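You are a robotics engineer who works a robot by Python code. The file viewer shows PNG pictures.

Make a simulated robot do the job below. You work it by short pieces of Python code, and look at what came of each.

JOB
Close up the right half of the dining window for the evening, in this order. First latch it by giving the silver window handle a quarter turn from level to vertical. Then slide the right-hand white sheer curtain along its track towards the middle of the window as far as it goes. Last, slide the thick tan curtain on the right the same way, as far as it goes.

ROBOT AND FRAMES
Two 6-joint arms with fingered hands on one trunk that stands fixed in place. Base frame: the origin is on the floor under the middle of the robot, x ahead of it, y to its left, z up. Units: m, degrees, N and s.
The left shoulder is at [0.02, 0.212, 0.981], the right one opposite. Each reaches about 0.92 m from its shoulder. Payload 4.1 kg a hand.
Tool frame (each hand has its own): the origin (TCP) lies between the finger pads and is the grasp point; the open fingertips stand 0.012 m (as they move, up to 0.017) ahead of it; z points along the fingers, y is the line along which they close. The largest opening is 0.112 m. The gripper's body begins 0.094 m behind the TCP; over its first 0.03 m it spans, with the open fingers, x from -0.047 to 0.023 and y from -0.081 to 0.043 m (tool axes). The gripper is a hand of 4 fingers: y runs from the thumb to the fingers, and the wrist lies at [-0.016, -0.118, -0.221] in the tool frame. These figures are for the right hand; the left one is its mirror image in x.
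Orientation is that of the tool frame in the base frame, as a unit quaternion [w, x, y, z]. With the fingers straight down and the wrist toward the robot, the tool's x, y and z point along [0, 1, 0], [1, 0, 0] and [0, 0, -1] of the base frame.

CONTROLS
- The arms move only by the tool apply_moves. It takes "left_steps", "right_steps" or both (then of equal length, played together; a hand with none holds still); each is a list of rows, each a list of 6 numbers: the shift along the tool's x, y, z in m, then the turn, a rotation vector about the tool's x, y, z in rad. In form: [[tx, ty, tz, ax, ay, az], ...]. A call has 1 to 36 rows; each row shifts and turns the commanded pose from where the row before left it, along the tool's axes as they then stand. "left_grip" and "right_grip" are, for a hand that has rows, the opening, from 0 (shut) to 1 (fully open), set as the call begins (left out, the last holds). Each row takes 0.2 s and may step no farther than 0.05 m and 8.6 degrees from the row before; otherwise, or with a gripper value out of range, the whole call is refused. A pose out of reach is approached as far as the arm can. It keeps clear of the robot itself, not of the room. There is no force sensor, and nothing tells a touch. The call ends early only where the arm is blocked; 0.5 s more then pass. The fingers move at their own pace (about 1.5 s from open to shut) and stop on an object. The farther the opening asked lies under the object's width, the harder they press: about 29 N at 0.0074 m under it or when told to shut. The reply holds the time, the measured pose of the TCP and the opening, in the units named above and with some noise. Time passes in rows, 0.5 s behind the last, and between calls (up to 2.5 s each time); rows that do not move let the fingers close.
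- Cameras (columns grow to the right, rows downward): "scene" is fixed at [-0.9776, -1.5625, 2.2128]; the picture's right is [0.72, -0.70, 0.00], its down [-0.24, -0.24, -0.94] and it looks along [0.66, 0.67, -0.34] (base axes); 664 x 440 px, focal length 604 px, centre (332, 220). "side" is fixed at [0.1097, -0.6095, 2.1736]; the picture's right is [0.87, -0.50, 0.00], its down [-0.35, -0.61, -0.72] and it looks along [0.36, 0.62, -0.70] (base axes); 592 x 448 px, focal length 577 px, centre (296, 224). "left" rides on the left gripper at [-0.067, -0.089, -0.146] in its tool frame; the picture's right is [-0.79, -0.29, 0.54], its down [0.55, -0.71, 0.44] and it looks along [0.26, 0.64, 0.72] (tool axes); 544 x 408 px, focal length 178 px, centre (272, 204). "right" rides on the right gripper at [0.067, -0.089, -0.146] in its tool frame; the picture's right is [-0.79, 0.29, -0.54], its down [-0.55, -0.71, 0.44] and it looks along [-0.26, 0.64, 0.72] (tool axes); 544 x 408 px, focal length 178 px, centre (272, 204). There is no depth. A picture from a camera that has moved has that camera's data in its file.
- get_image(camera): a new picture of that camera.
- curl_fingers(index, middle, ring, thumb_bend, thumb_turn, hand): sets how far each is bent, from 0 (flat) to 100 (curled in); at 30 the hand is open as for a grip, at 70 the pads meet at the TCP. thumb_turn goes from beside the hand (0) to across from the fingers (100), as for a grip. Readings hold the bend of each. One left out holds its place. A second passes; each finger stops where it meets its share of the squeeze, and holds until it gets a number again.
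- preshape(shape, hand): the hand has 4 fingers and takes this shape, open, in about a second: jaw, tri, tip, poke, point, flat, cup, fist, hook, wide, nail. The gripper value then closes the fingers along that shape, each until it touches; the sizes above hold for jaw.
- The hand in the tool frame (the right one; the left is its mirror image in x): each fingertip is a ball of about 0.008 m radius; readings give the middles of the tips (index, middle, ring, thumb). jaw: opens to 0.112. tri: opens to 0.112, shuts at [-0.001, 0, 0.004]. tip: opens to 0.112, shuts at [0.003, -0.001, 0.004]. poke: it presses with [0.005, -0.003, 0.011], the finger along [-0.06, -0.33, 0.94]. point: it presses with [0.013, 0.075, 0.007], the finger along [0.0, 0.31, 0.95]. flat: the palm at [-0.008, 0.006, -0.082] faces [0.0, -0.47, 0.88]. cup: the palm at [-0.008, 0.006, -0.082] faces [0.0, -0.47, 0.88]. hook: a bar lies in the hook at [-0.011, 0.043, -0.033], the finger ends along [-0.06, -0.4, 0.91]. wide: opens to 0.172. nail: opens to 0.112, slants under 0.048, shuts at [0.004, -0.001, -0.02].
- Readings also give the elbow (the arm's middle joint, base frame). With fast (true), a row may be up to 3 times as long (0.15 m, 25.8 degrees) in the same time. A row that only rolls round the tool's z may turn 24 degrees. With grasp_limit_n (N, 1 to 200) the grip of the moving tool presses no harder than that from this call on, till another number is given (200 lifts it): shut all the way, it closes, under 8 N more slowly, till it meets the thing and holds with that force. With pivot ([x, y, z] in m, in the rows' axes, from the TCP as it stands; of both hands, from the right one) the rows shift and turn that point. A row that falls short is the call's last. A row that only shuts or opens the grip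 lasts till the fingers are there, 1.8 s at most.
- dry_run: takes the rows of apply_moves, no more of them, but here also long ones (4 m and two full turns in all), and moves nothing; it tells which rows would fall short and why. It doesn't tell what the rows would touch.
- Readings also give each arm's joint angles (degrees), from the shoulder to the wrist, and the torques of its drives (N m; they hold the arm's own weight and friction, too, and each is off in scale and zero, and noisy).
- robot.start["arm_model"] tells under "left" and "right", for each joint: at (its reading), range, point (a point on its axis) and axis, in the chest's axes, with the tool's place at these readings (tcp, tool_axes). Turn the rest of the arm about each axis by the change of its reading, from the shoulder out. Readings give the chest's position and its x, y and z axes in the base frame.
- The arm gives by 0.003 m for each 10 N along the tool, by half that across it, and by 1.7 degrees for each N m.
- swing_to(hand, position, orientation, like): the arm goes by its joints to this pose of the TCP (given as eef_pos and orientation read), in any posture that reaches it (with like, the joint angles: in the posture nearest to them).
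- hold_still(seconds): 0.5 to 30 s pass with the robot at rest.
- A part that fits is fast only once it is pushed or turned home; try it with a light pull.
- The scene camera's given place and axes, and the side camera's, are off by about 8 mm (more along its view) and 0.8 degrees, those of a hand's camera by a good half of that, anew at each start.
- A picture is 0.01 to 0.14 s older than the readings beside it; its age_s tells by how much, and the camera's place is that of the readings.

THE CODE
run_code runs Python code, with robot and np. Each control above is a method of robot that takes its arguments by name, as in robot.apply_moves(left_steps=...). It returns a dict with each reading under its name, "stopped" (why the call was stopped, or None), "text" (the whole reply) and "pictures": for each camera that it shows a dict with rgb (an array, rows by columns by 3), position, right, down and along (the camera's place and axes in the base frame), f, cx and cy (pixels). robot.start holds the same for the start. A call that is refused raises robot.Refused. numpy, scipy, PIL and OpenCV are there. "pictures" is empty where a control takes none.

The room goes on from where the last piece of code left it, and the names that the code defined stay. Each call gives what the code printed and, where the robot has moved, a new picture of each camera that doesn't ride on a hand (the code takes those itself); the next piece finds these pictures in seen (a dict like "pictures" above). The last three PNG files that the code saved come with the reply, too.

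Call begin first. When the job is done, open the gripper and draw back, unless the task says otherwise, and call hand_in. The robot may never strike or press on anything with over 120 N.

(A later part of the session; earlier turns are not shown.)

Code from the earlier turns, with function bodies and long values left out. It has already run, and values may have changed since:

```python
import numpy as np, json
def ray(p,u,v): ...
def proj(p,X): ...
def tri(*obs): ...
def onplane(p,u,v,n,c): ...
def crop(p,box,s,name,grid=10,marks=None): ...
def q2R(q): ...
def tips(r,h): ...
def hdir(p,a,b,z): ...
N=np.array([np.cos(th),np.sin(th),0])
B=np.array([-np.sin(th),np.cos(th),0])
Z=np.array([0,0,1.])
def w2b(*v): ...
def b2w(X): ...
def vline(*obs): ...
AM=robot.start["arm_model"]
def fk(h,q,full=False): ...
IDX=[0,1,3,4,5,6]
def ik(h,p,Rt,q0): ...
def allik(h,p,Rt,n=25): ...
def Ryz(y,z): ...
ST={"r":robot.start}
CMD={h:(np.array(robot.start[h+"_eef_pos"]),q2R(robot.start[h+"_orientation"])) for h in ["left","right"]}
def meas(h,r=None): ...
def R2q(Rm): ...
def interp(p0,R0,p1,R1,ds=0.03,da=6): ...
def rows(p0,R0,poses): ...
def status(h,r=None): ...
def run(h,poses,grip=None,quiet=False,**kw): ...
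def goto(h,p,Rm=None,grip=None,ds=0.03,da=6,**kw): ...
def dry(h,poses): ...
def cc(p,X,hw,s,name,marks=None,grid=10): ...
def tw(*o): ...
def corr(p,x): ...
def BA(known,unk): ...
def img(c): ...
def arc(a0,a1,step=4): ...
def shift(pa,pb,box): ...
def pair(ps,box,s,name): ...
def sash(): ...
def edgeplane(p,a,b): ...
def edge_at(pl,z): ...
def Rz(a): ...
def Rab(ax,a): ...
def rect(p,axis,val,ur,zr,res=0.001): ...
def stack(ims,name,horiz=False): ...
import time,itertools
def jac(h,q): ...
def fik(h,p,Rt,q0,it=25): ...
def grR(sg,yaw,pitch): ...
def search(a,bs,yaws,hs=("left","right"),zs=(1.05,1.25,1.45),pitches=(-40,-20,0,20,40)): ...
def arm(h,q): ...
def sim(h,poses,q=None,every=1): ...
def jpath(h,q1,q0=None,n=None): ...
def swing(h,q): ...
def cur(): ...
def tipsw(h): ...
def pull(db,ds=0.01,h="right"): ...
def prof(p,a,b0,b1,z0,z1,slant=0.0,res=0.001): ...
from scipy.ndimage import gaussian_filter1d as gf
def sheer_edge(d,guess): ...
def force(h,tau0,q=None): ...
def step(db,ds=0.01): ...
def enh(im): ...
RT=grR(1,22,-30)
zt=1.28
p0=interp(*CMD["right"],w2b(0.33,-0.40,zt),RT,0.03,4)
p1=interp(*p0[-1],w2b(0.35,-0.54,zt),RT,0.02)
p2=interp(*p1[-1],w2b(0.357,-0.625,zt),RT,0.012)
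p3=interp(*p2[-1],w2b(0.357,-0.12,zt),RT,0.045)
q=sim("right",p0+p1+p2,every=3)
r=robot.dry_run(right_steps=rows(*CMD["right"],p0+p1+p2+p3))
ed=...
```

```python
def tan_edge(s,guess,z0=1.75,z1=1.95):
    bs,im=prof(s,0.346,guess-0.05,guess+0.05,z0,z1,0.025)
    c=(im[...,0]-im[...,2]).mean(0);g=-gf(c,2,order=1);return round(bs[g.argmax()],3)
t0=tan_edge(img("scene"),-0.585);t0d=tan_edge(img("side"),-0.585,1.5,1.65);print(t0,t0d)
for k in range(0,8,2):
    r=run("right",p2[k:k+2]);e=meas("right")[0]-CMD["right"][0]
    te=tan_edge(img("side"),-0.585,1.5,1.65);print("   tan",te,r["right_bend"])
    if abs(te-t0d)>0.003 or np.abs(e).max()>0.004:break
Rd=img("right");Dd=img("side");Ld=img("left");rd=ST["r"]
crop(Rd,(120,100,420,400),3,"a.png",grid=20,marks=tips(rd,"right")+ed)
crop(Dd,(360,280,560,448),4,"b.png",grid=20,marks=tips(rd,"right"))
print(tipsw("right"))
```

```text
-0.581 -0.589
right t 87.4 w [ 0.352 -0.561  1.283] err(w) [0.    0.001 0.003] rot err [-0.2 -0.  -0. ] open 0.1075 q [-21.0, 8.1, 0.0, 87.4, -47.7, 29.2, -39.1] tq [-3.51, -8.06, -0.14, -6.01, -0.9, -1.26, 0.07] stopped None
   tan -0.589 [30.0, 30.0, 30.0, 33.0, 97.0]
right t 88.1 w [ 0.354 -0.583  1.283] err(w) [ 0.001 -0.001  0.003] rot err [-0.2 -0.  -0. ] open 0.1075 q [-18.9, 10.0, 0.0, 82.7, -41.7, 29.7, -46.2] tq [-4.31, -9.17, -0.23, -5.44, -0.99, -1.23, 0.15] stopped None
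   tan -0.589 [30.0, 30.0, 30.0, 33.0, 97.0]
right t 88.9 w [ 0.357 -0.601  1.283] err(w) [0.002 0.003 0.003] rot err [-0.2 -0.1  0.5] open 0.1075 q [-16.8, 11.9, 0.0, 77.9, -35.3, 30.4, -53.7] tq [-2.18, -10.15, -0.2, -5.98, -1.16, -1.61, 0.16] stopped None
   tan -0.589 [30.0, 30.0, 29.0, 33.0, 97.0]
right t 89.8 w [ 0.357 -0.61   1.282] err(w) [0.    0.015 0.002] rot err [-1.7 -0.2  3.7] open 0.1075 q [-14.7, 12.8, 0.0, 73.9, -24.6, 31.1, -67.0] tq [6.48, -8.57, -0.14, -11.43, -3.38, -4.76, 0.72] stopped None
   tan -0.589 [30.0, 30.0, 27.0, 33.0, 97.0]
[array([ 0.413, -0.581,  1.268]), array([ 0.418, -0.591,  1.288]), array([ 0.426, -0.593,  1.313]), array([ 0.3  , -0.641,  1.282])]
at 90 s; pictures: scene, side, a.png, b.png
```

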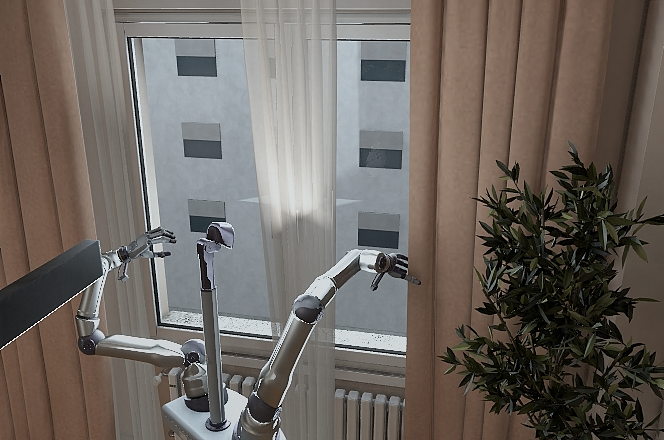

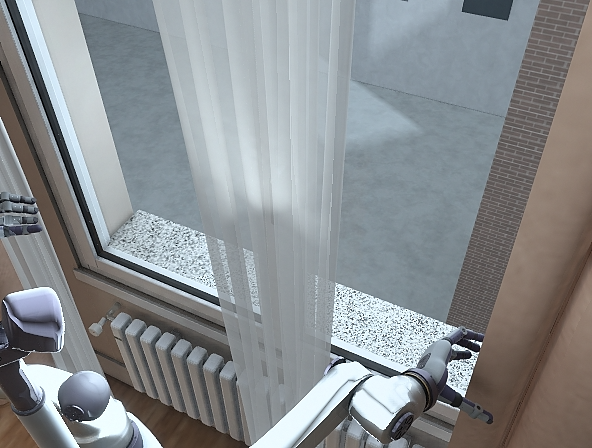

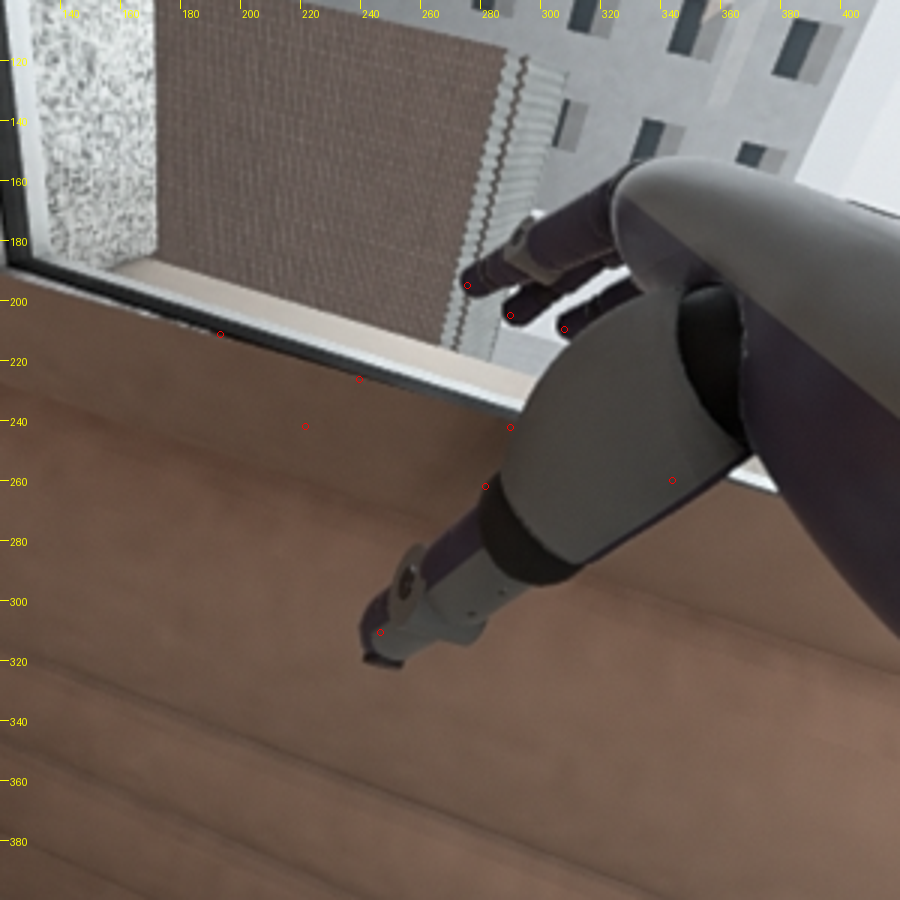

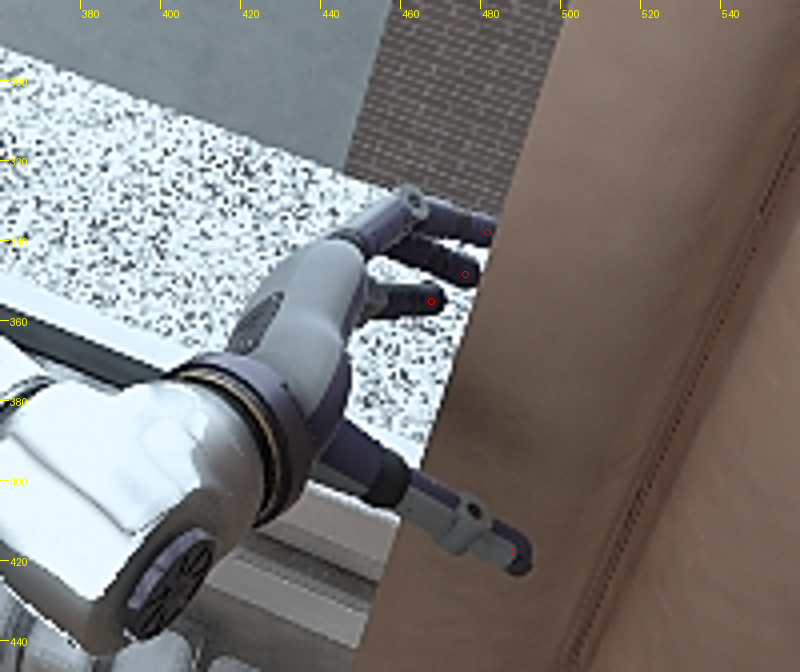

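```python
goto("right",w2b(0.355,-0.55,zt),ds=0.02)
print("tan",tan_edge(img("side"),-0.585,1.5,1.65))
for o in search(0.378,np.arange(-0.64,-0.33,0.05),(0,8,15),hs=("right",),zs=(1.25,1.32,1.40,1.48),pitches=(-25,-15,-8,0,10))[:30]:
    if o[3]==1 and o[8][5]>0:print(*o)
```

```text
right t 91.0 w [ 0.356 -0.55   1.282] err(w) [ 0.001 -0.     0.003] rot err [-0.2  0.   0.1] open 0.1075 q [-22.3, 7.8, 0.0, 89.1, -51.2, 29.3, -35.1] tq [-3.4, -8.22, -0.17, -6.19, -0.89, -1.11, 0.08] stopped None
tan -0.589
0.084 22 right 1 0 0 1.25 0.3 [  -7.   19.    0.  100. -142.   44.   38.] [ -49.   22.    0.  117. -112.   81.   33.]
0.071 33 right 1 0 -8 1.25 0.3 [ -10.   19.    0.   97. -128.   39.   31.] [ -51.   21.    0.  113. -104.   77.   32.]
0.07 36 right 1 0 0 1.32 0.3 [ -12.   18.    0.   91. -128.   39.   22.] [ -52.   21.    0.  106. -107.   78.   20.]
0.067 34 right 1 0 10 1.4 0.3 [ -13.   19.    0.   81. -130.   37.   14.] [ -52.   21.    0.   97. -113.   77.    8.]
0.062 37 right 1 0 -15 1.25 0.3 [ -12.   19.    0.   93. -113.   36.   21.] [-51.  20.   0. 109. -97.  73.  30.]
0.061 39 right 1 0 -8 1.32 0.3 [ -15.   19.    0.   86. -111.   38.   11.] [-53.  20.   0. 101. -99.  76.  18.]
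0.085 18 right 1 0 10 1.32 0.3 [  -8.   19.    0.   94. -146.   44.   32.] [ -49.   21.    0.  112. -118.   82.   23.]
0.056 40 right 1 0 -15 1.32 0.3 [-17.  20.   0.  79. -94.  38.  -1.] [-54.  20.   0.  95. -92.  75.  16.]
0.056 38 right 1 0 0 1.4 0.3 [ -18.   21.    0.   74. -107.   38.   -2.] [ -54.   22.    0.   89. -103.   77.    5.]
0.054 43 right 1 0 -25 1.25 0.3 [-15.  20.   0.  85. -89.  36.   4.] [-52.  19.   0. 103. -87.  70.  26.]
0.054 24 right 1 8 -8 1.25 0.28 [  -5.   15.    0.   98. -140.   27.   39.] [ -49.   16.    0.  119. -109.   68.   33.]
0.053 26 right 1 8 0 1.32 0.28 [  -7.   15.    0.   92. -138.   27.   31.] [ -50.   15.    0.  112. -112.   70.   22.]
0.05 24 right 1 8 10 1.4 0.28 [  -9.   16.    0.   83. -140.   26.   24.] [ -51.   16.    0.  103. -117.   69.   11.]
0.049 41 right 1 0 -25 1.32 0.3 [-20.  24.   0.  65. -70.  44. -20.] [-55.  21.   0.  87. -81.  74.  11.]
0.048 38 right 1 0 -8 1.4 0.3 [-21.  24.   0.  64. -88.  41. -17.] [-56.  23.   0.  81. -94.  77.   1.]
0.045 41 right 1 0 10 1.48 0.3 [ -19.   25.    0.   59. -106.   35.  -15.] [ -55.   24.    0.   77. -108.   74.   -9.]
0.045 50 right 1 8 -25 1.32 0.28 [-18.  21.   0.  67. -60.  37. -30.] [-54.  16.   0.  93. -81.  65.   9.]
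0.045 32 right 1 8 -15 1.25 0.28 [  -7.   15.    0.   96. -120.   24.   25.] [ -50.   15.    0.  115. -101.   65.   29.]
0.045 40 right 1 8 -8 1.32 0.28 [ -11.   15.    0.   88. -115.   26.   13.] [ -52.   15.    0.  106. -102.   67.   19.]
0.043 46 right 1 8 -15 1.32 0.28 [-14.  17.   0.  82. -91.  28.  -6.] [-53.  15.   0. 101. -93.  66.  15.]
0.043 47 right 1 8 0 1.4 0.28 [ -14.   17.    0.   78. -109.   26.   -1.] [ -54.   16.    0.   95. -104.   68.    6.]
0.043 51 right 1 15 -25 1.32 0.27 [-17.  20.   0.  65. -47.  34. -46.] [-52.  12.   0.  96. -80.  58.   6.]
0.041 47 right 1 8 -8 1.4 0.28 [-19.  20.   0.  68. -82.  32. -23.] [-55.  18.   0.  88. -94.  68.   1.]
0.04 39 right 1 8 -25 1.25 0.28 [-12.  17.   0.  87. -84.  26.  -4.] [-50.  14.   0. 108. -89.  61.  24.]
at 91 s; pictures: scene, side
```

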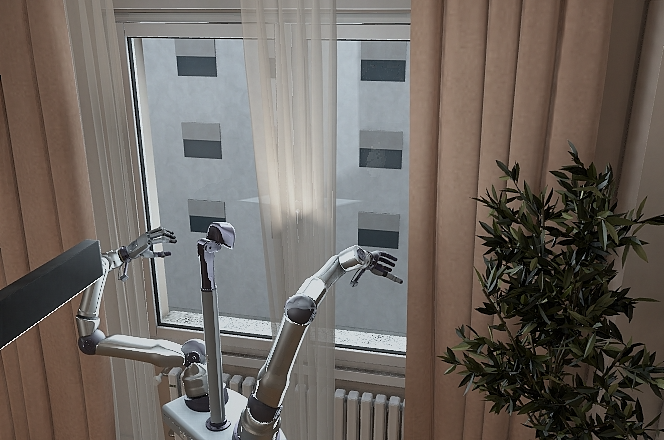

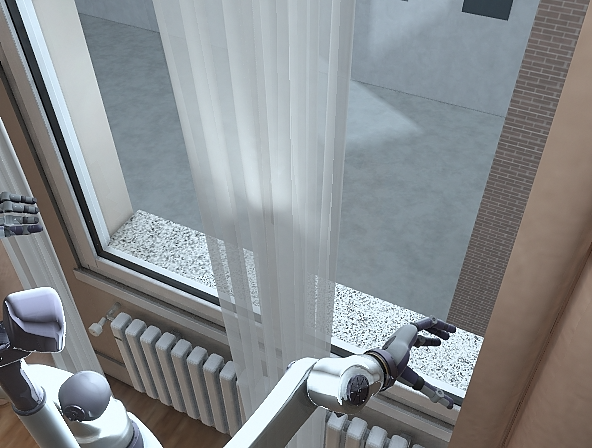

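```python
RT=grR(1,3,-5);zt=1.30
p0=interp(*CMD["right"],w2b(0.38,-0.53,zt),RT,0.02,3)
sim("right",p0,every=2)
run("right",p0)
r=robot.preshape(shape="wide",hand="right");ST["r"]=r
run("right",[CMD["right"]],grip=1.0)
print(tipsw("right"),ST["r"]["right_gripper_width"])
goto("right",w2b(0.38,-0.585,zt),ds=0.015)
def lag():return b2w(meas("right")[0]-CMD["right"][0])
e0=lag();tq0=np.array(ST["r"]["right_joint torques"])
for b in np.arange(-0.595,-0.641,-0.009):
    r=goto("right",w2b(0.38,b,zt),quiet=True);e=lag()
    print(round(b,3),e,r["right_joint torques"],r["right_bend"],tipsw("right")[1][:2],tipsw("right")[3][:2])
    if abs(e[1]-e0[1])>0.004 or abs(e[0]-e0[0])>0.004:break
Rd=img("right");Dd=img("side");rd=ST["r"]
crop(Rd,(120,100,420,400),3,"a.png",grid=20,marks=tips(rd,"right"))
crop(Dd,(360,280,560,448),4,"b.png",grid=20,marks=tips(rd,"right"))
```

```text
0 [ 0.357 -0.548  1.282] [-22.   7.   0.  93. -62.  28. -25.] 0.0 sv 0.044 elb [-0.089 -0.31   1.334] wr [ 0.182 -0.412  1.4  ]
2 [ 0.362 -0.544  1.286] [-22.   7.   0.  98. -81.  28.  -8.] 0.0 sv 0.045 elb [-0.088 -0.31   1.334] wr [ 0.193 -0.39   1.389]
4 [ 0.366 -0.541  1.289] [-22.   8.   0. 100. -96.  31.   5.] 0.0 sv 0.052 elb [-0.083 -0.31   1.334] wr [ 0.206 -0.369  1.378]
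6 [ 0.371 -0.537  1.293] [ -23.   10.    0.  102. -107.   37.   14.] 0.0 sv 0.062 elb [-0.074 -0.31   1.333] wr [ 0.219 -0.35   1.365]
8 [ 0.376 -0.534  1.296] [ -24.   12.    0.  103. -114.   43.   19.] 0.0 sv 0.073 elb [-0.061 -0.31   1.332] wr [ 0.234 -0.333  1.351]
10 [ 0.38 -0.53  1.3 ] [ -25.   14.    0.  104. -119.   49.   23.] 0.0 sv 0.085 elb [-0.046 -0.31   1.33 ] wr [ 0.251 -0.317  1.336]
right t 93.8 w [ 0.38  -0.53   1.301] err(w) [ 0.    -0.001  0.001] rot err [-0.1 -0.1  0.2] open 0.1075 q [-24.9, 13.9, 0.0, 103.2, -119.3, 49.2, 22.8] tq [-3.8, -9.99, -0.2, -5.86, -0.76, 0.59, 0.14] stopped None
right t 95.0 w [ 0.38  -0.53   1.302] err(w) [ 0.    -0.     0.002] rot err [-0.1 -0.1  0.2] open 0.1704 q [-24.9, 13.9, 0.0, 103.2, -119.3, 49.2, 22.8] tq [-4.11, -10.1, -0.18, -6.02, -0.67, 0.51, 0.16] stopped None
[array([ 0.471, -0.505,  1.289]), array([ 0.473, -0.507,  1.314]), array([ 0.472, -0.507,  1.34 ]), array([ 0.287, -0.517,  1.303])] 0.1704
right t 96.2 w [ 0.38  -0.585  1.301] err(w) [ 0.    -0.     0.001] rot err [-0.1 -0.   0.2] open 0.1705 q [-17.5, 15.0, 0.0, 98.2, -122.5, 41.4, 22.9] tq [-4.74, -11.09, -0.22, -5.94, -0.56, 0.52, 0.18] stopped None
-0.595 [ 0.001 -0.     0.002] [-4.52, -11.22, -0.24, -5.95, -0.54, 0.45, 0.18] [12.0, 14.0, 11.0, 0.0, 100.0] [ 0.474 -0.572] [ 0.288 -0.582]
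-0.604 [0.    0.001 0.002] [-4.54, -12.03, -0.28, -5.79, -0.55, 0.38, 0.19] [12.0, 14.0, 11.0, 0.0, 100.0] [ 0.473 -0.58 ] [ 0.287 -0.59 ]
-0.613 [0.001 0.001 0.002] [-4.68, -11.87, -0.19, -6.2, -0.42, 0.42, 0.11] [12.0, 14.0, 11.0, 0.0, 100.0] [ 0.474 -0.589] [ 0.288 -0.599]
-0.622 [ 0.001 -0.     0.003] [-4.22, -11.72, -0.24, -6.41, -0.39, 0.44, 0.1] [12.0, 14.0, 11.0, 0.0, 100.0] [ 0.474 -0.599] [ 0.288 -0.609]
-0.631 [ 0.001 -0.002  0.002] [-4.57, -12.79, -0.28, -5.98, -0.46, 0.4, 0.16] [12.0, 14.0, 11.0, 0.0, 100.0] [ 0.474 -0.61 ] [ 0.288 -0.62 ]
-0.64 [0.    0.001 0.003] [-4.33, -11.63, -0.2, -6.36, -0.3, 0.56, 0.16] [12.0, 14.0, 11.0, 0.0, 100.0] [ 0.473 -0.616] [ 0.287 -0.626]
at 100 s; pictures: scene, side, a.png, b.png
```

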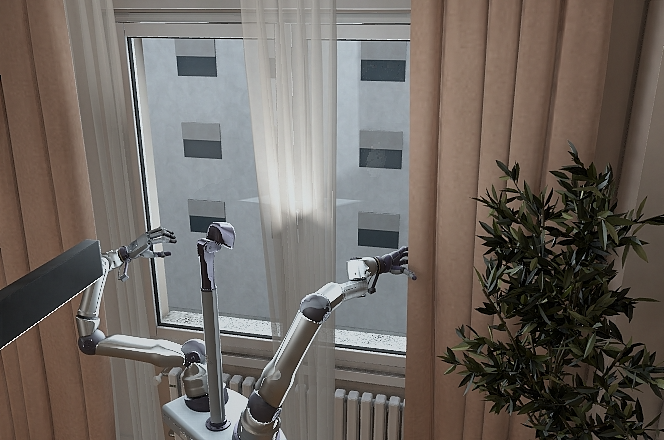

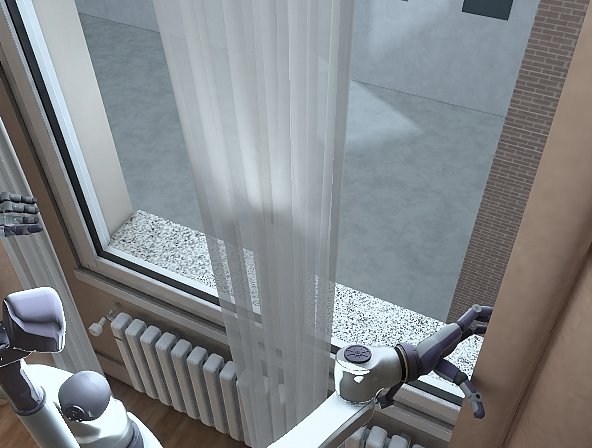

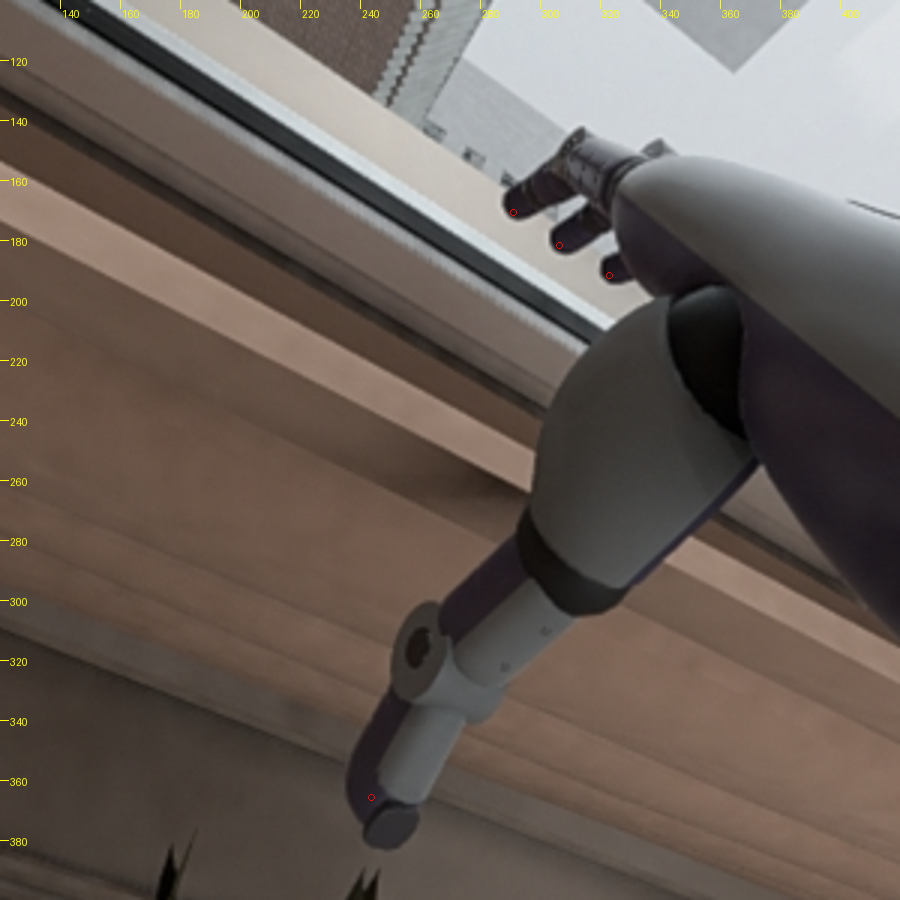

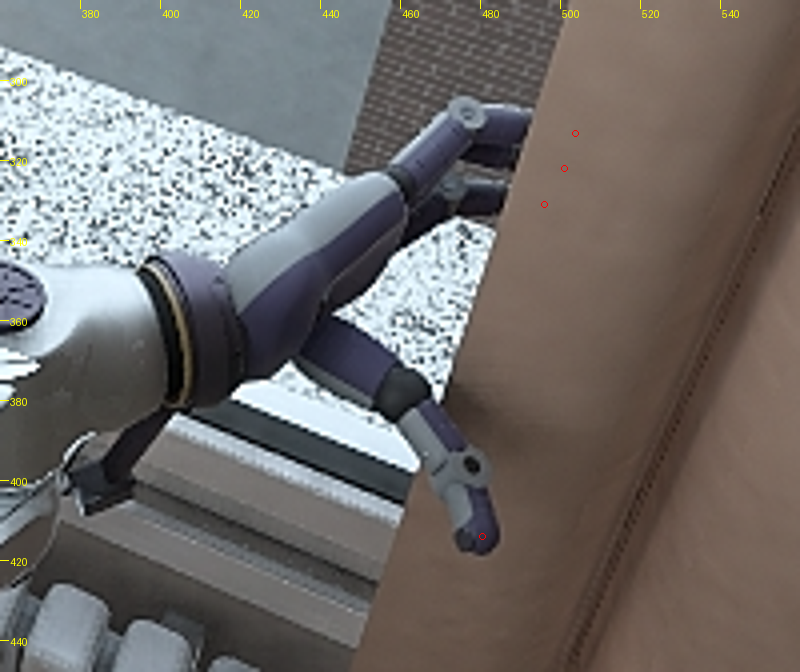

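```python
goto("right",w2b(0.38,-0.634,zt))
run("right",[CMD["right"]],grip=0.0,grasp_limit_n=15)
run("right",[CMD["right"]]*2)
print(tipsw("right"),ST["r"]["right_bend"])
Rd=img("right");Dd=img("side");rd=ST["r"]
print("tan",tan_edge(Dd,-0.585,1.5,1.65))
crop(Rd,(120,100,420,400),3,"a.png",grid=20,marks=tips(rd,"right"))
crop(Dd,(360,280,560,448),4,"b.png",grid=20,marks=tips(rd,"right"))
```

```text
right t 100.4 w [ 0.379 -0.634  1.303] err(w) [-0.001 -0.     0.003] rot err [-0.2 -0.   0.2] open 0.1714 q [-11.4, 17.0, 0.0, 92.3, -124.6, 34.6, 22.7] tq [-4.76, -12.46, -0.13, -5.94, -0.3, 0.5, 0.12] stopped None
right t 102.5 w [ 0.381 -0.634  1.302] err(w) [0.001 0.    0.002] rot err [-0.3  0.1  0.2] open 0.1422 q [-11.5, 17.1, 0.0, 92.3, -124.5, 34.7, 22.6] tq [-4.16, -12.61, -0.18, -6.47, -0.06, 1.02, 0.11] stopped None
right t 103.4 w [ 0.381 -0.633  1.302] err(w) [0.001 0.001 0.002] rot err [-0.2 -0.   0. ] open 0.139 q [-11.7, 17.1, 0.0, 92.2, -124.0, 34.8, 22.2] tq [-3.24, -12.45, -0.19, -6.21, 0.04, 0.95, 0.11] stopped None
[array([ 0.45 , -0.629,  1.29 ]), array([ 0.44 , -0.636,  1.313]), array([ 0.446, -0.633,  1.337]), array([ 0.293, -0.625,  1.304])] [28.0, 33.0, 30.0, 0.0, 100.0]
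tan -0.589
at 103 s; pictures: scene, side, a.png, b.png
```

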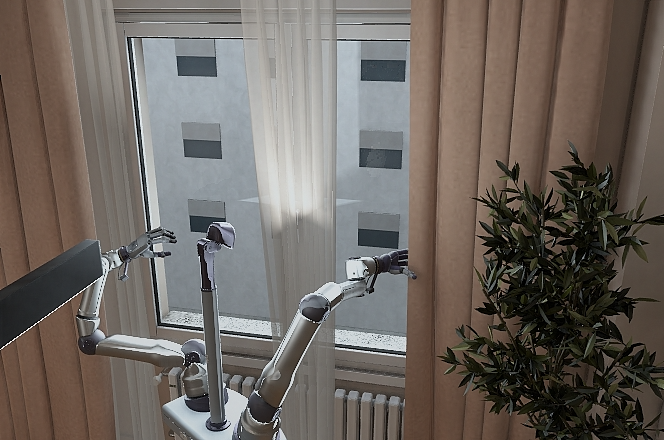

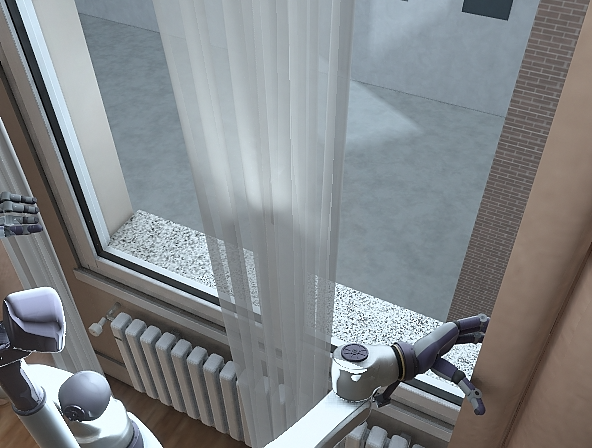

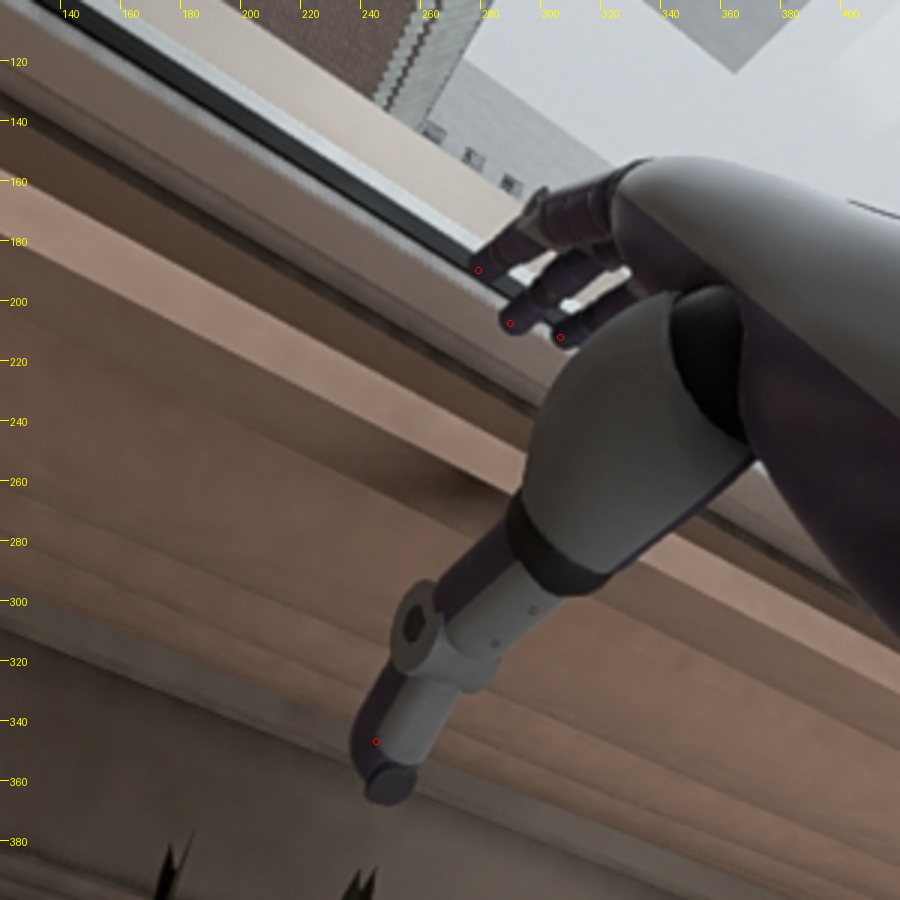

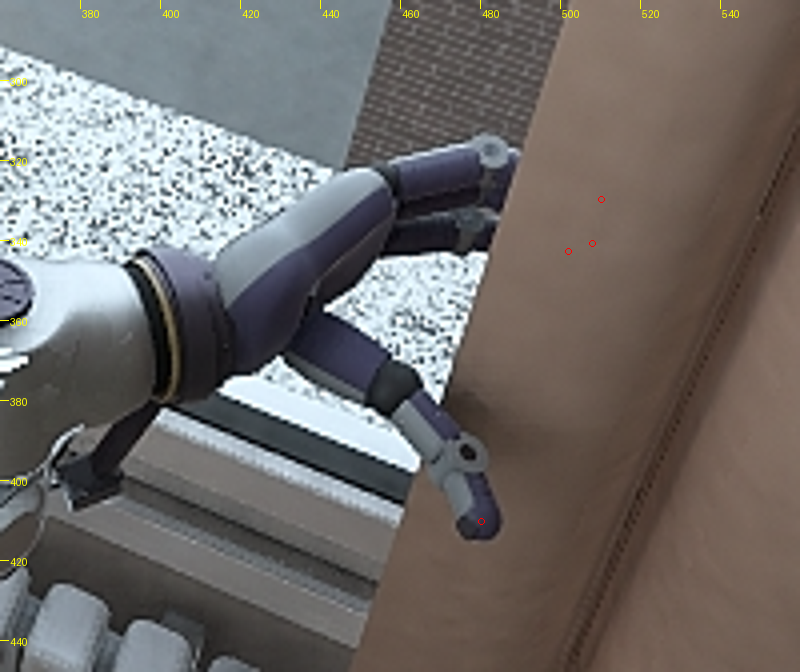

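```python
def tstep(db,ds=0.008):
    r,w,e=step(db,ds);d=img("side");s=img("scene")
    te=tan_edge(d,w[1]+TOFF,1.5,1.65)
    print(w,e,"open",r["right_gripper_width"],"tan",te,"rel",round(te-w[1],3),"tq",r["right_joint torques"],r["right_bend"],r["stopped"])
    return r,w,e,te
TOFF=0.044
tstep(0.012);tstep(0.015)
print(tipsw("right"))
```

```text
[ 0.382 -0.623  1.303] [ 0.002 -0.001  0.003] open 0.1383 tan -0.58 rel 0.043 tq [-4.35, -12.1, -0.21, -5.12, 0.09, 0.65, 0.22] [28.0, 34.0, 31.0, 0.0, 100.0] None
[ 0.382 -0.607  1.302] [ 0.002 -0.     0.002] open 0.1379 tan -0.533 rel 0.074 tq [-3.58, -13.11, -0.15, -4.75, 0.0, 1.03, 0.13] [29.0, 34.0, 31.0, 0.0, 100.0] None
[array([ 0.45 , -0.603,  1.29 ]), array([ 0.441, -0.609,  1.312]), array([ 0.444, -0.607,  1.336]), array([ 0.294, -0.598,  1.303])]
at 105 s; pictures: scene, side
```

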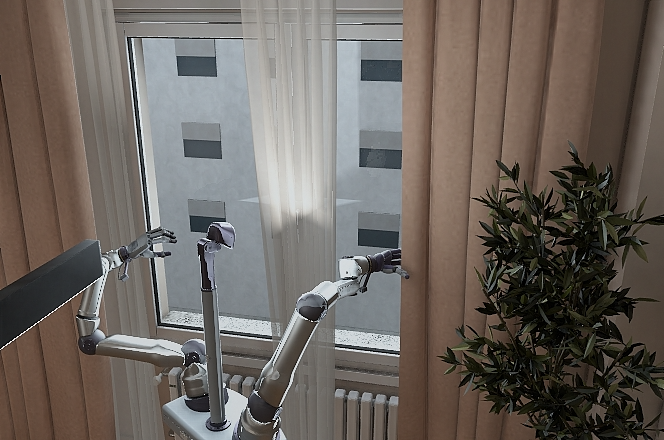

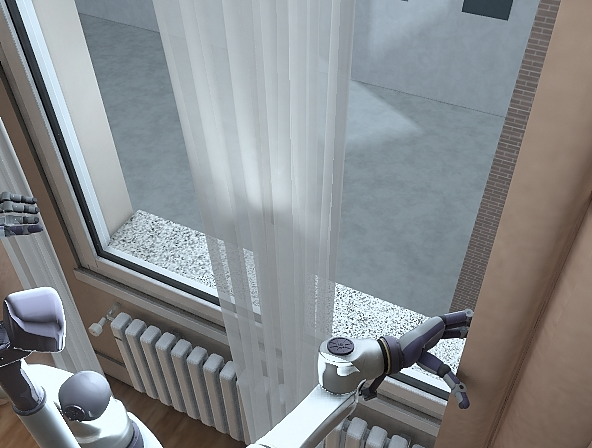

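```python
def tstep(db,ds=0.008):
    r,w,e=step(db,ds);s=img("scene")
    te=tan_edge(s,w[1]+TOFF)
    print(w,e,"open",r["right_gripper_width"],"tan",te,"rel",round(te-w[1],3),"tq",r["right_joint torques"],r["right_bend"],r["stopped"])
    return r,w,e,te
TOFF=0.052
print(tan_edge(img("scene"),-0.555))
for i in range(4):
    r,w,e,te=tstep(0.02,0.01)
    if r["stopped"] or abs(e[1])>0.004 or te-w[1]<0.04:break
print("sheer",sheer_edge(img("side"),0.0))
Rd=img("right");crop(Rd,(0,0,544,408),2,"a.png",grid=20)
```

```text
-0.556
[ 0.382 -0.588  1.302] [ 0.002 -0.001  0.002] open 0.1388 tan -0.536 rel 0.052 tq [-3.77, -13.54, -0.23, -5.9, -0.02, 1.7, 0.01] [30.0, 34.0, 32.0, 0.0, 100.0] None
[ 0.382 -0.568  1.302] [ 0.002 -0.001  0.002] open 0.1399 tan -0.517 rel 0.051 tq [-2.65, -12.41, -0.18, -5.19, 0.24, 1.67, -0.01] [30.0, 34.0, 32.0, 0.0, 100.0] None
[ 0.383 -0.549  1.302] [ 0.003 -0.002  0.002] open 0.1386 tan -0.497 rel 0.052 tq [-2.85, -11.29, -0.22, -4.11, 0.32, 1.05, 0.04] [29.0, 34.0, 32.0, 0.0, 100.0] None
[ 0.382 -0.528  1.302] [ 0.002 -0.001  0.002] open 0.1386 tan -0.477 rel 0.051 tq [-3.78, -10.84, -0.22, -4.94, -0.06, 1.35, 0.0] [29.0, 34.0, 32.0, 0.0, 100.0] None
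sheer 0.005
at 109 s; pictures: scene, side, a.png
```

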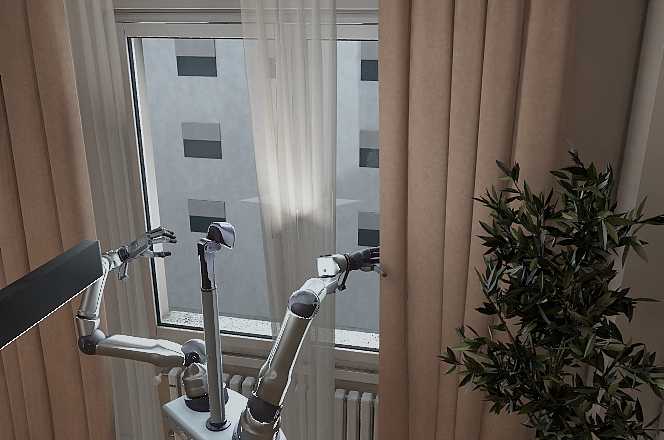

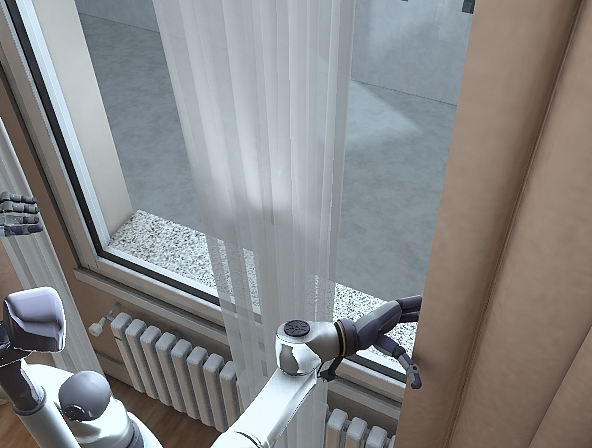

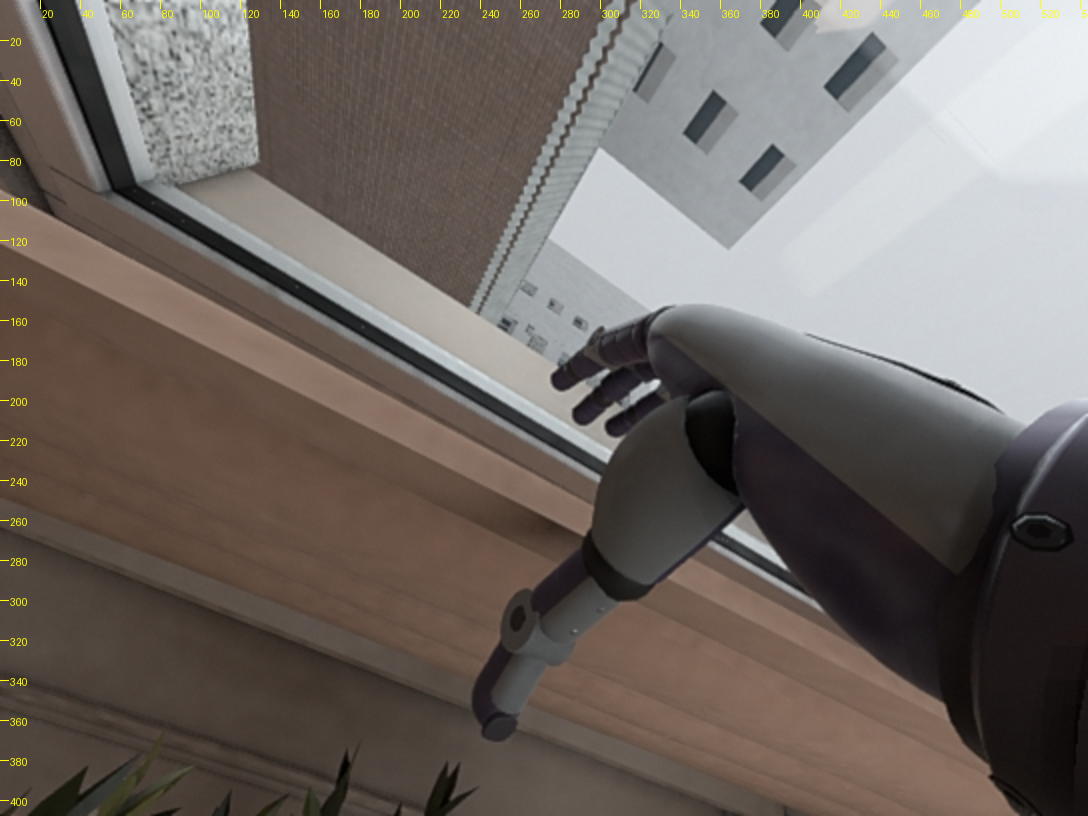

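```python
run("right",[CMD["right"]],grip=1.0)
run("right",[CMD["right"]])
print(tipsw("right"))
goto("right",w2b(0.378,-0.492,zt),ds=0.012)
print(tipsw("right"),"tan",tan_edge(img("scene"),-0.477))
p1=interp(*CMD["right"],w2b(0.30,-0.485,zt),RT,0.015)
p1+=interp(*p1[-1],w2b(0.22,-0.46,zt),grR(1,10,-25),0.015,3)
sim("right",p1,every=2);dry("right",p1)
```

```text
right t 110.3 w [ 0.382 -0.527  1.302] err(w) [0.002 0.    0.002] rot err [-0.2 -0.   0.2] open 0.1702 q [-25.4, 14.0, 0.0, 103.3, -118.8, 49.7, 22.5] tq [-4.22, -9.99, -0.18, -6.06, -0.7, 0.51, 0.14] stopped None
right t 110.6 w [ 0.382 -0.527  1.302] err(w) [0.002 0.    0.002] rot err [-0.2 -0.   0.2] open 0.1701 q [-25.4, 14.0, 0.0, 103.3, -118.8, 49.7, 22.5] tq [-4.18, -9.63, -0.14, -6.06, -0.68, 0.49, 0.16] stopped None
[array([ 0.473, -0.501,  1.289]), array([ 0.473, -0.503,  1.314]), array([ 0.475, -0.502,  1.342]), array([ 0.289, -0.513,  1.303])]
right t 111.6 w [ 0.378 -0.493  1.303] err(w) [ 0.    -0.001  0.003] rot err [-0.2 -0.   0.2] open 0.1701 q [-30.3, 13.5, 0.0, 105.9, -116.5, 54.6, 22.5] tq [-4.4, -9.64, -0.12, -5.61, -0.75, 0.59, 0.2] stopped None
[array([ 0.469, -0.468,  1.29 ]), array([ 0.47 , -0.47 ,  1.316]), array([ 0.471, -0.468,  1.343]), array([ 0.286, -0.48 ,  1.305])] tan -0.477
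0 [ 0.365 -0.491  1.3  ] [ -30.   11.    0.  109. -117.   55.   23.] 0.0002 sv 0.092 elb [-0.061 -0.299  1.336] wr [ 0.235 -0.278  1.336]
2 [ 0.339 -0.488  1.3  ] [ -30.    8.    0.  113. -117.   55.   24.] 0.0 sv 0.092 elb [-0.086 -0.298  1.338] wr [ 0.209 -0.276  1.336]
4 [ 0.313 -0.486  1.3  ] [ -31.    4.    0.  117. -117.   56.   24.] 0.0 sv 0.092 elb [-0.112 -0.297  1.338] wr [ 0.183 -0.274  1.336]
6 [ 0.29  -0.482  1.3  ] [ -32.   -0.    0.  120. -113.   54.   22.] 0.0 sv 0.089 elb [-0.139 -0.296  1.337] wr [ 0.158 -0.273  1.345]
8 [ 0.27  -0.476  1.3  ] [ -34.   -4.    0.  120. -104.   52.   16.] 0.0 sv 0.085 elb [-0.163 -0.294  1.334] wr [ 0.132 -0.276  1.365]
10 [ 0.25  -0.469  1.3  ] [-37.  -8.   0. 119. -95.  51.  10.] 0.0 sv 0.084 elb [-0.186 -0.295  1.329] wr [ 0.107 -0.28   1.383]
12 [ 0.23  -0.463  1.3  ] [-39. -11.   0. 117. -85.  51.   3.] 0.0 sv 0.085 elb [-0.205 -0.296  1.323] wr [ 0.082 -0.286  1.4  ]
13 [ 0.22 -0.46  1.3 ] [-40. -12.   0. 116. -80.  52.   0.] 0.0 sv 0.087 elb [-0.214 -0.297  1.32 ] wr [ 0.07  -0.29   1.409]
every row is in reach
right fingertips at the last pose, as now bent (base frame): [[0.489, -0.181, 1.296], [0.497, -0.188, 1.32], [0.503, -0.193, 1.345], [0.361, -0.314, 1.31]]
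at 112 s; pictures: scene, side
```

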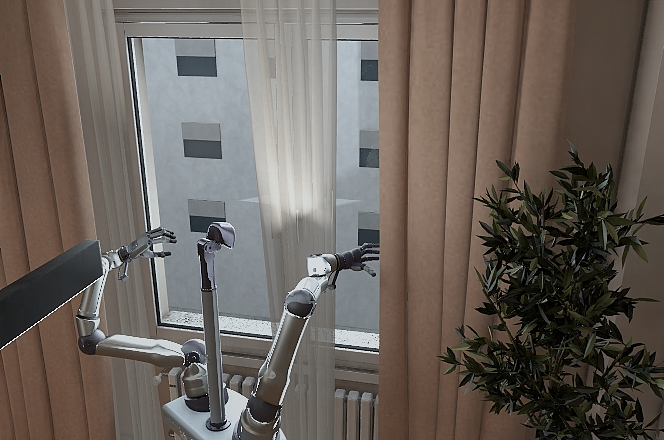

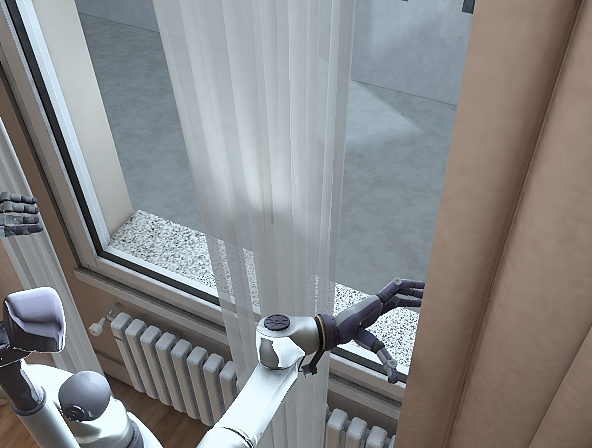

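```python
run("right",p1)
goto("right",w2b(0.20,-0.45,1.30))
r=robot.preshape(shape="flat",hand="right");ST["r"]=r
print(r["right_fingertips"],r["right_bend"],tipsw("right"))
print("tan",tan_edge(img("scene"),-0.477),"sheer",sheer_edge(img("side"),0.0))
FT=np.array(r["right_fingertips"]);tipc=FT[1]
def padR(roll,tilt):
    # z along N, y up; tilt>0 tips the fingers towards the curtain; roll about N (positive: fingers to the right)
    return Rab(N,roll)@Rab(B,tilt)@Ryz(Z,N)
out=[];h="right";rg=np.array(AM[h]["range"])
seeds=[[-30,10,0,100,s4,s5,s6] for s4,s5,s6 in [(-100,60,0),(100,60,-100),(0,60,0),(0,60,100),(0,60,-100),(-100,60,100)]]
for roll,tilt,z in itertools.product((-135,-90,-45,-20,0,20,45,90,135,180),(0,15,30),(1.2,1.35,1.5,1.65)):
    Rt=padR(roll,tilt);sols=[]
    for s0 in seeds:
        q,e,_,_=fik(h,w2b(0.31,-0.57,z)-Rt@tipc,Rt,s0)
        if e<1e-3 and q[5]>0 and not any(np.abs(q-o).max()<3 for o in sols):sols.append(q)
    for q0 in sols:
        q=q0;mm=999;sv=9;ok=True;wb=None
        for b in np.arange(-0.57,-0.16,0.05):
            q,e,s_,pts=fik(h,w2b(0.31,b,z)-Rt@tipc,Rt,q,10)
            if wb is None:wb=b2w(pts[4])
            if e>1e-3:ok=False;break
            mm=min(mm,np.minimum(q-rg[:,0],rg[:,1]-q)[IDX].min());sv=min(sv,s_)
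        if ok:out.append((round(sv,3),round(mm),roll,tilt,z,q0.round(0),q.round(0),wb))
for o in sorted(out,key=lambda o:-min(o[0]*300,o[1]))[:25]:print(*o)
```

```text
right t 114.8 w [ 0.221 -0.461  1.301] err(w) [ 0.001 -0.001  0.001] rot err [-0.1  0.1  0.4] open 0.1702 q [-40.3, -12.2, 0.0, 115.6, -79.6, 51.3, -1.0] tq [-1.07, -0.39, -0.18, -5.92, -1.12, -0.4, 0.13] stopped None
right t 115.3 w [ 0.2   -0.451  1.302] err(w) [ 0.    -0.001  0.002] rot err [-0.1  0.1  0.4] open 0.1702 q [-43.5, -15.2, 0.0, 118.0, -79.0, 54.6, -1.0] tq [-0.77, 1.35, -0.13, -5.94, -1.17, -0.37, 0.11] stopped None
[[0.0169, 0.1063, -0.0279], [-0.0115, 0.1201, -0.0258], [-0.0382, 0.1085, -0.0281], [0.0602, 0.0551, -0.0526]] [0.0, 0.0, 1.0, 26.0, 6.0] [array([ 0.3  , -0.401,  1.298]), array([ 0.316, -0.412,  1.323]), array([ 0.306, -0.423,  1.348]), array([ 0.242, -0.37 ,  1.269])]
tan -0.477 sheer 0.005
0.047 12 90 0 1.35 [ -16.   -7.    0.  118. -138.   30. -149.] [ -85.   20.    0.  111.  -92.   89. -159.] [ 0.114 -0.332  1.345]
0.018 43 45 15 1.65 [-26.   3.   0.  58. -11.  21.  38.] [ -80.    9.    0.   86. -103.   59.  129.] [ 0.059 -0.447  1.52 ]
0.041 5 90 30 1.5 [-20.  -3.   0.  63.   8.  39.  65.] [-86.   2.   0.  98. -85.  60. 167.] [ 0.021 -0.461  1.495]
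0.012 44 45 15 1.5 [ -5.  -6.   0.  84.  79.  17. -48.] [-83.   4.   0.  97.  75. -64. -46.] [ 0.059 -0.447  1.369]
0.008 10 -45 30 1.5 [ 17.  26.   0.  12.  57.  76. -93.] [ -47.  -18.    0.  117. -104.    9.   45.] [ 0.021 -0.65   1.427]
0.057 1 90 0 1.5 [-34.  -0.   0.  88. -89.  38. 157.] [-85.  26.   0.  74. -91.  89. 170.] [ 0.114 -0.332  1.495]
0.037 1 90 15 1.5 [-30.  -5.   0.  85. -54.  24. 123.] [-87.  13.   0.  88. -89.  75. 171.] [ 0.059 -0.39   1.495]
at 116 s; pictures: scene, side
```

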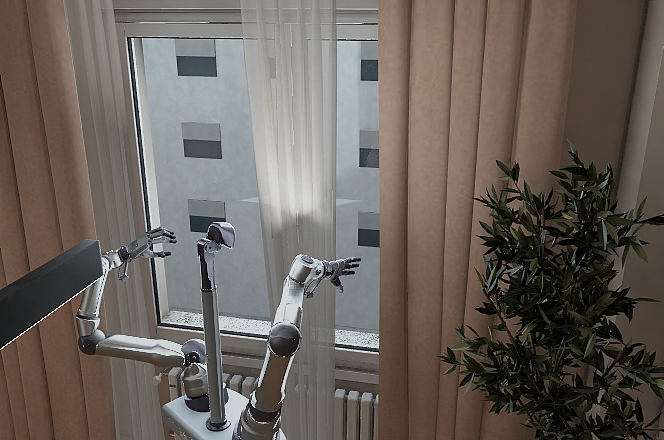

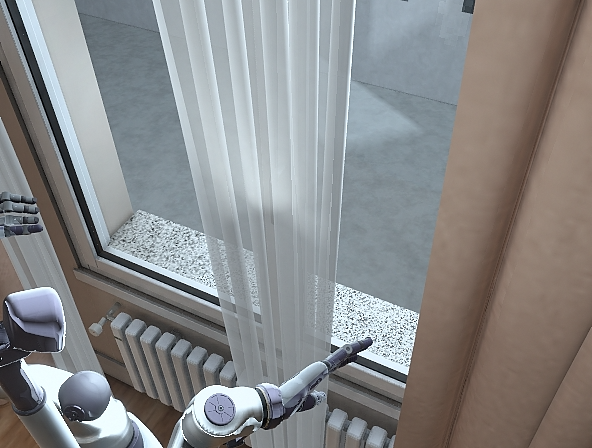

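```python
out=[]
for roll,tilt,z in itertools.product((-20,0,20,40,60,90),(0,10,20),(1.3,1.4,1.5,1.6)):
    Rt=padR(roll,tilt);sols=[]
    for s0 in seeds:
        q,e,_,_=fik(h,w2b(0.31,-0.58,z)-Rt@tipc,Rt,s0)
        if e<1e-3 and not any(np.abs(q-o).max()<3 for o in sols):sols.append(q)
    for q0 in sols:
        q=q0;mm=999;sv=9;ok=True;wb=None
        for b in np.arange(-0.58,-0.41,0.04):
            q,e,s_,pts=fik(h,w2b(0.31,b,z)-Rt@tipc,Rt,q,10)
            if wb is None:wb=b2w(pts[4])
            if e>1e-3:ok=False;break
            mm=min(mm,np.minimum(q-rg[:,0],rg[:,1]-q)[IDX].min());sv=min(sv,s_)
        if ok:out.append((round(sv,3),round(mm),roll,tilt,z,q0.round(0),q.round(0),wb))
for o in sorted(out,key=lambda o:-min(o[0]*300,o[1]))[:25]:print(*o)
```

```text
0.094 28 0 0 1.5 [  18.   15.    0.   74.  117.   64. -120.] [   3.    1.    0.  104.  130.   60. -144.] [ 0.114 -0.585  1.262]
0.09 35 -20 20 1.4 [  26.   15.    0.   68.   90.   68. -120.] [  14.   -4.    0.  101.   98.   56. -137.] [ 0.045 -0.638  1.254]
0.087 36 -20 0 1.5 [ 17.  23.   0.  77. -68. -76.  36.] [  0.   4.   0. 111. -56. -69.  14.] [ 0.114 -0.666  1.278]
0.094 26 0 0 1.5 [  9.  13.   0.  98. -51. -68.  35.] [-14.  -1.   0. 121. -30. -61.  10.] [ 0.114 -0.585  1.262]
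0.097 26 0 10 1.4 [  25.   13.    0.   86.  110.   68. -124.] [  11.   -1.    0.  116.  123.   64. -146.] [ 0.076 -0.585  1.199]
0.084 35 -20 10 1.5 [ 19.  17.   0.  79. -76. -69.  42.] [  1.  -2.   0. 112. -62. -57.  21.] [ 0.076 -0.653  1.313]
0.08 36 0 20 1.4 [  24.    8.    0.   83.   97.   61. -111.] [   9.   -8.    0.  111.  109.   50. -129.] [ 0.045 -0.585  1.243]
0.078 26 20 0 1.5 [ -3.   5.   0. 108. -30. -55.  34.] [-32.  -5.   0. 121.   2. -53.   1.] [ 0.114 -0.503  1.274]
0.109 23 -20 0 1.4 [ 21.  25.   0.  91. -67. -86.  22.] [  6.   9.   0. 124. -56. -83.   1.] [ 0.114 -0.666  1.178]
0.098 23 -20 10 1.4 [  27.   21.    0.   67.  101.   75. -128.] [  16.    3.    0.  102.  109.   68. -149.] [ 0.076 -0.653  1.213]
0.075 31 -20 0 1.5 [  22.   26.    0.   48.  105.   72. -117.] [  10.    6.    0.   87.  112.   67. -141.] [ 0.114 -0.666  1.278]
0.075 42 -20 10 1.5 [  22.   20.    0.   49.   93.   68. -109.] [   8.   -0.    0.   86.  100.   56. -130.] [ 0.076 -0.653  1.313]
0.074 44 0 10 1.5 [  19.   10.    0.   71.  102.   57. -106.] [   2.   -6.    0.  100.  115.   46. -128.] [ 0.076 -0.585  1.299]
0.097 22 0 20 1.3 [  30.   14.    0.   94.  103.   70. -129.] [  18.    1.    0.  125.  116.   66. -150.] [ 0.045 -0.585  1.143]
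0.073 37 -20 20 1.5 [ 21.  13.   0.  78. -87. -64.  52.] [  1.  -8.   0. 110. -73. -46.  33.] [ 0.045 -0.638  1.354]
0.071 45 -20 20 1.5 [ 20.  16.   0.  47.  79.  64. -98.] [   3.   -5.    0.   83.   82.   46. -112.] [ 0.045 -0.638  1.354]
0.071 43 0 0 1.6 [  5.  13.   0.  80. -57. -54.  48.] [-20.  -2.   0. 104. -32. -43.  16.] [ 0.114 -0.585  1.362]
0.106 21 -20 10 1.4 [ 23.  18.   0.  95. -72. -77.  26.] [  6.   1.   0. 126. -58. -70.   6.] [ 0.076 -0.653  1.213]
0.086 21 -20 20 1.4 [ 25.  12.   0.  96. -79. -69.  33.] [  6.  -6.   0. 126. -63. -57.  14.] [ 0.045 -0.638  1.254]
0.082 21 20 10 1.4 [  20.    6.    0.  100.  120.   59. -117.] [   2.   -6.    0.  126.  141.   56. -142.] [ 0.076 -0.516  1.21 ]
0.069 27 0 10 1.5 [ 12.   8.   0.  97. -62. -60.  45.] [-13.  -8.   0. 120. -37. -46.  18.] [ 0.076 -0.585  1.299]
0.066 43 0 0 1.6 [  12.   16.    0.   53.  104.   50. -100.] [  -5.   -1.    0.   85.  121.   41. -128.] [ 0.114 -0.585  1.362]
0.063 29 20 20 1.4 [ 20.   2.   0.  93. 101.  52. -97.] [   2.  -12.    0.  118.  121.   39. -121.] [ 0.045 -0.531  1.251]
0.063 30 60 0 1.4 [-24.  -3.   0. 112.  27. -39.  17.] [-52.  -3.   0. 117.  52. -61.  -4.] [ 0.114 -0.376  1.276]
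0.061 36 40 0 1.5 [-18.  -1.   0. 105.   1. -37.  23.] [-46.  -5.   0. 111.  37. -48. -14.] [ 0.114 -0.431  1.314]
at 116 s; pictures: none, as the robot has not moved
```

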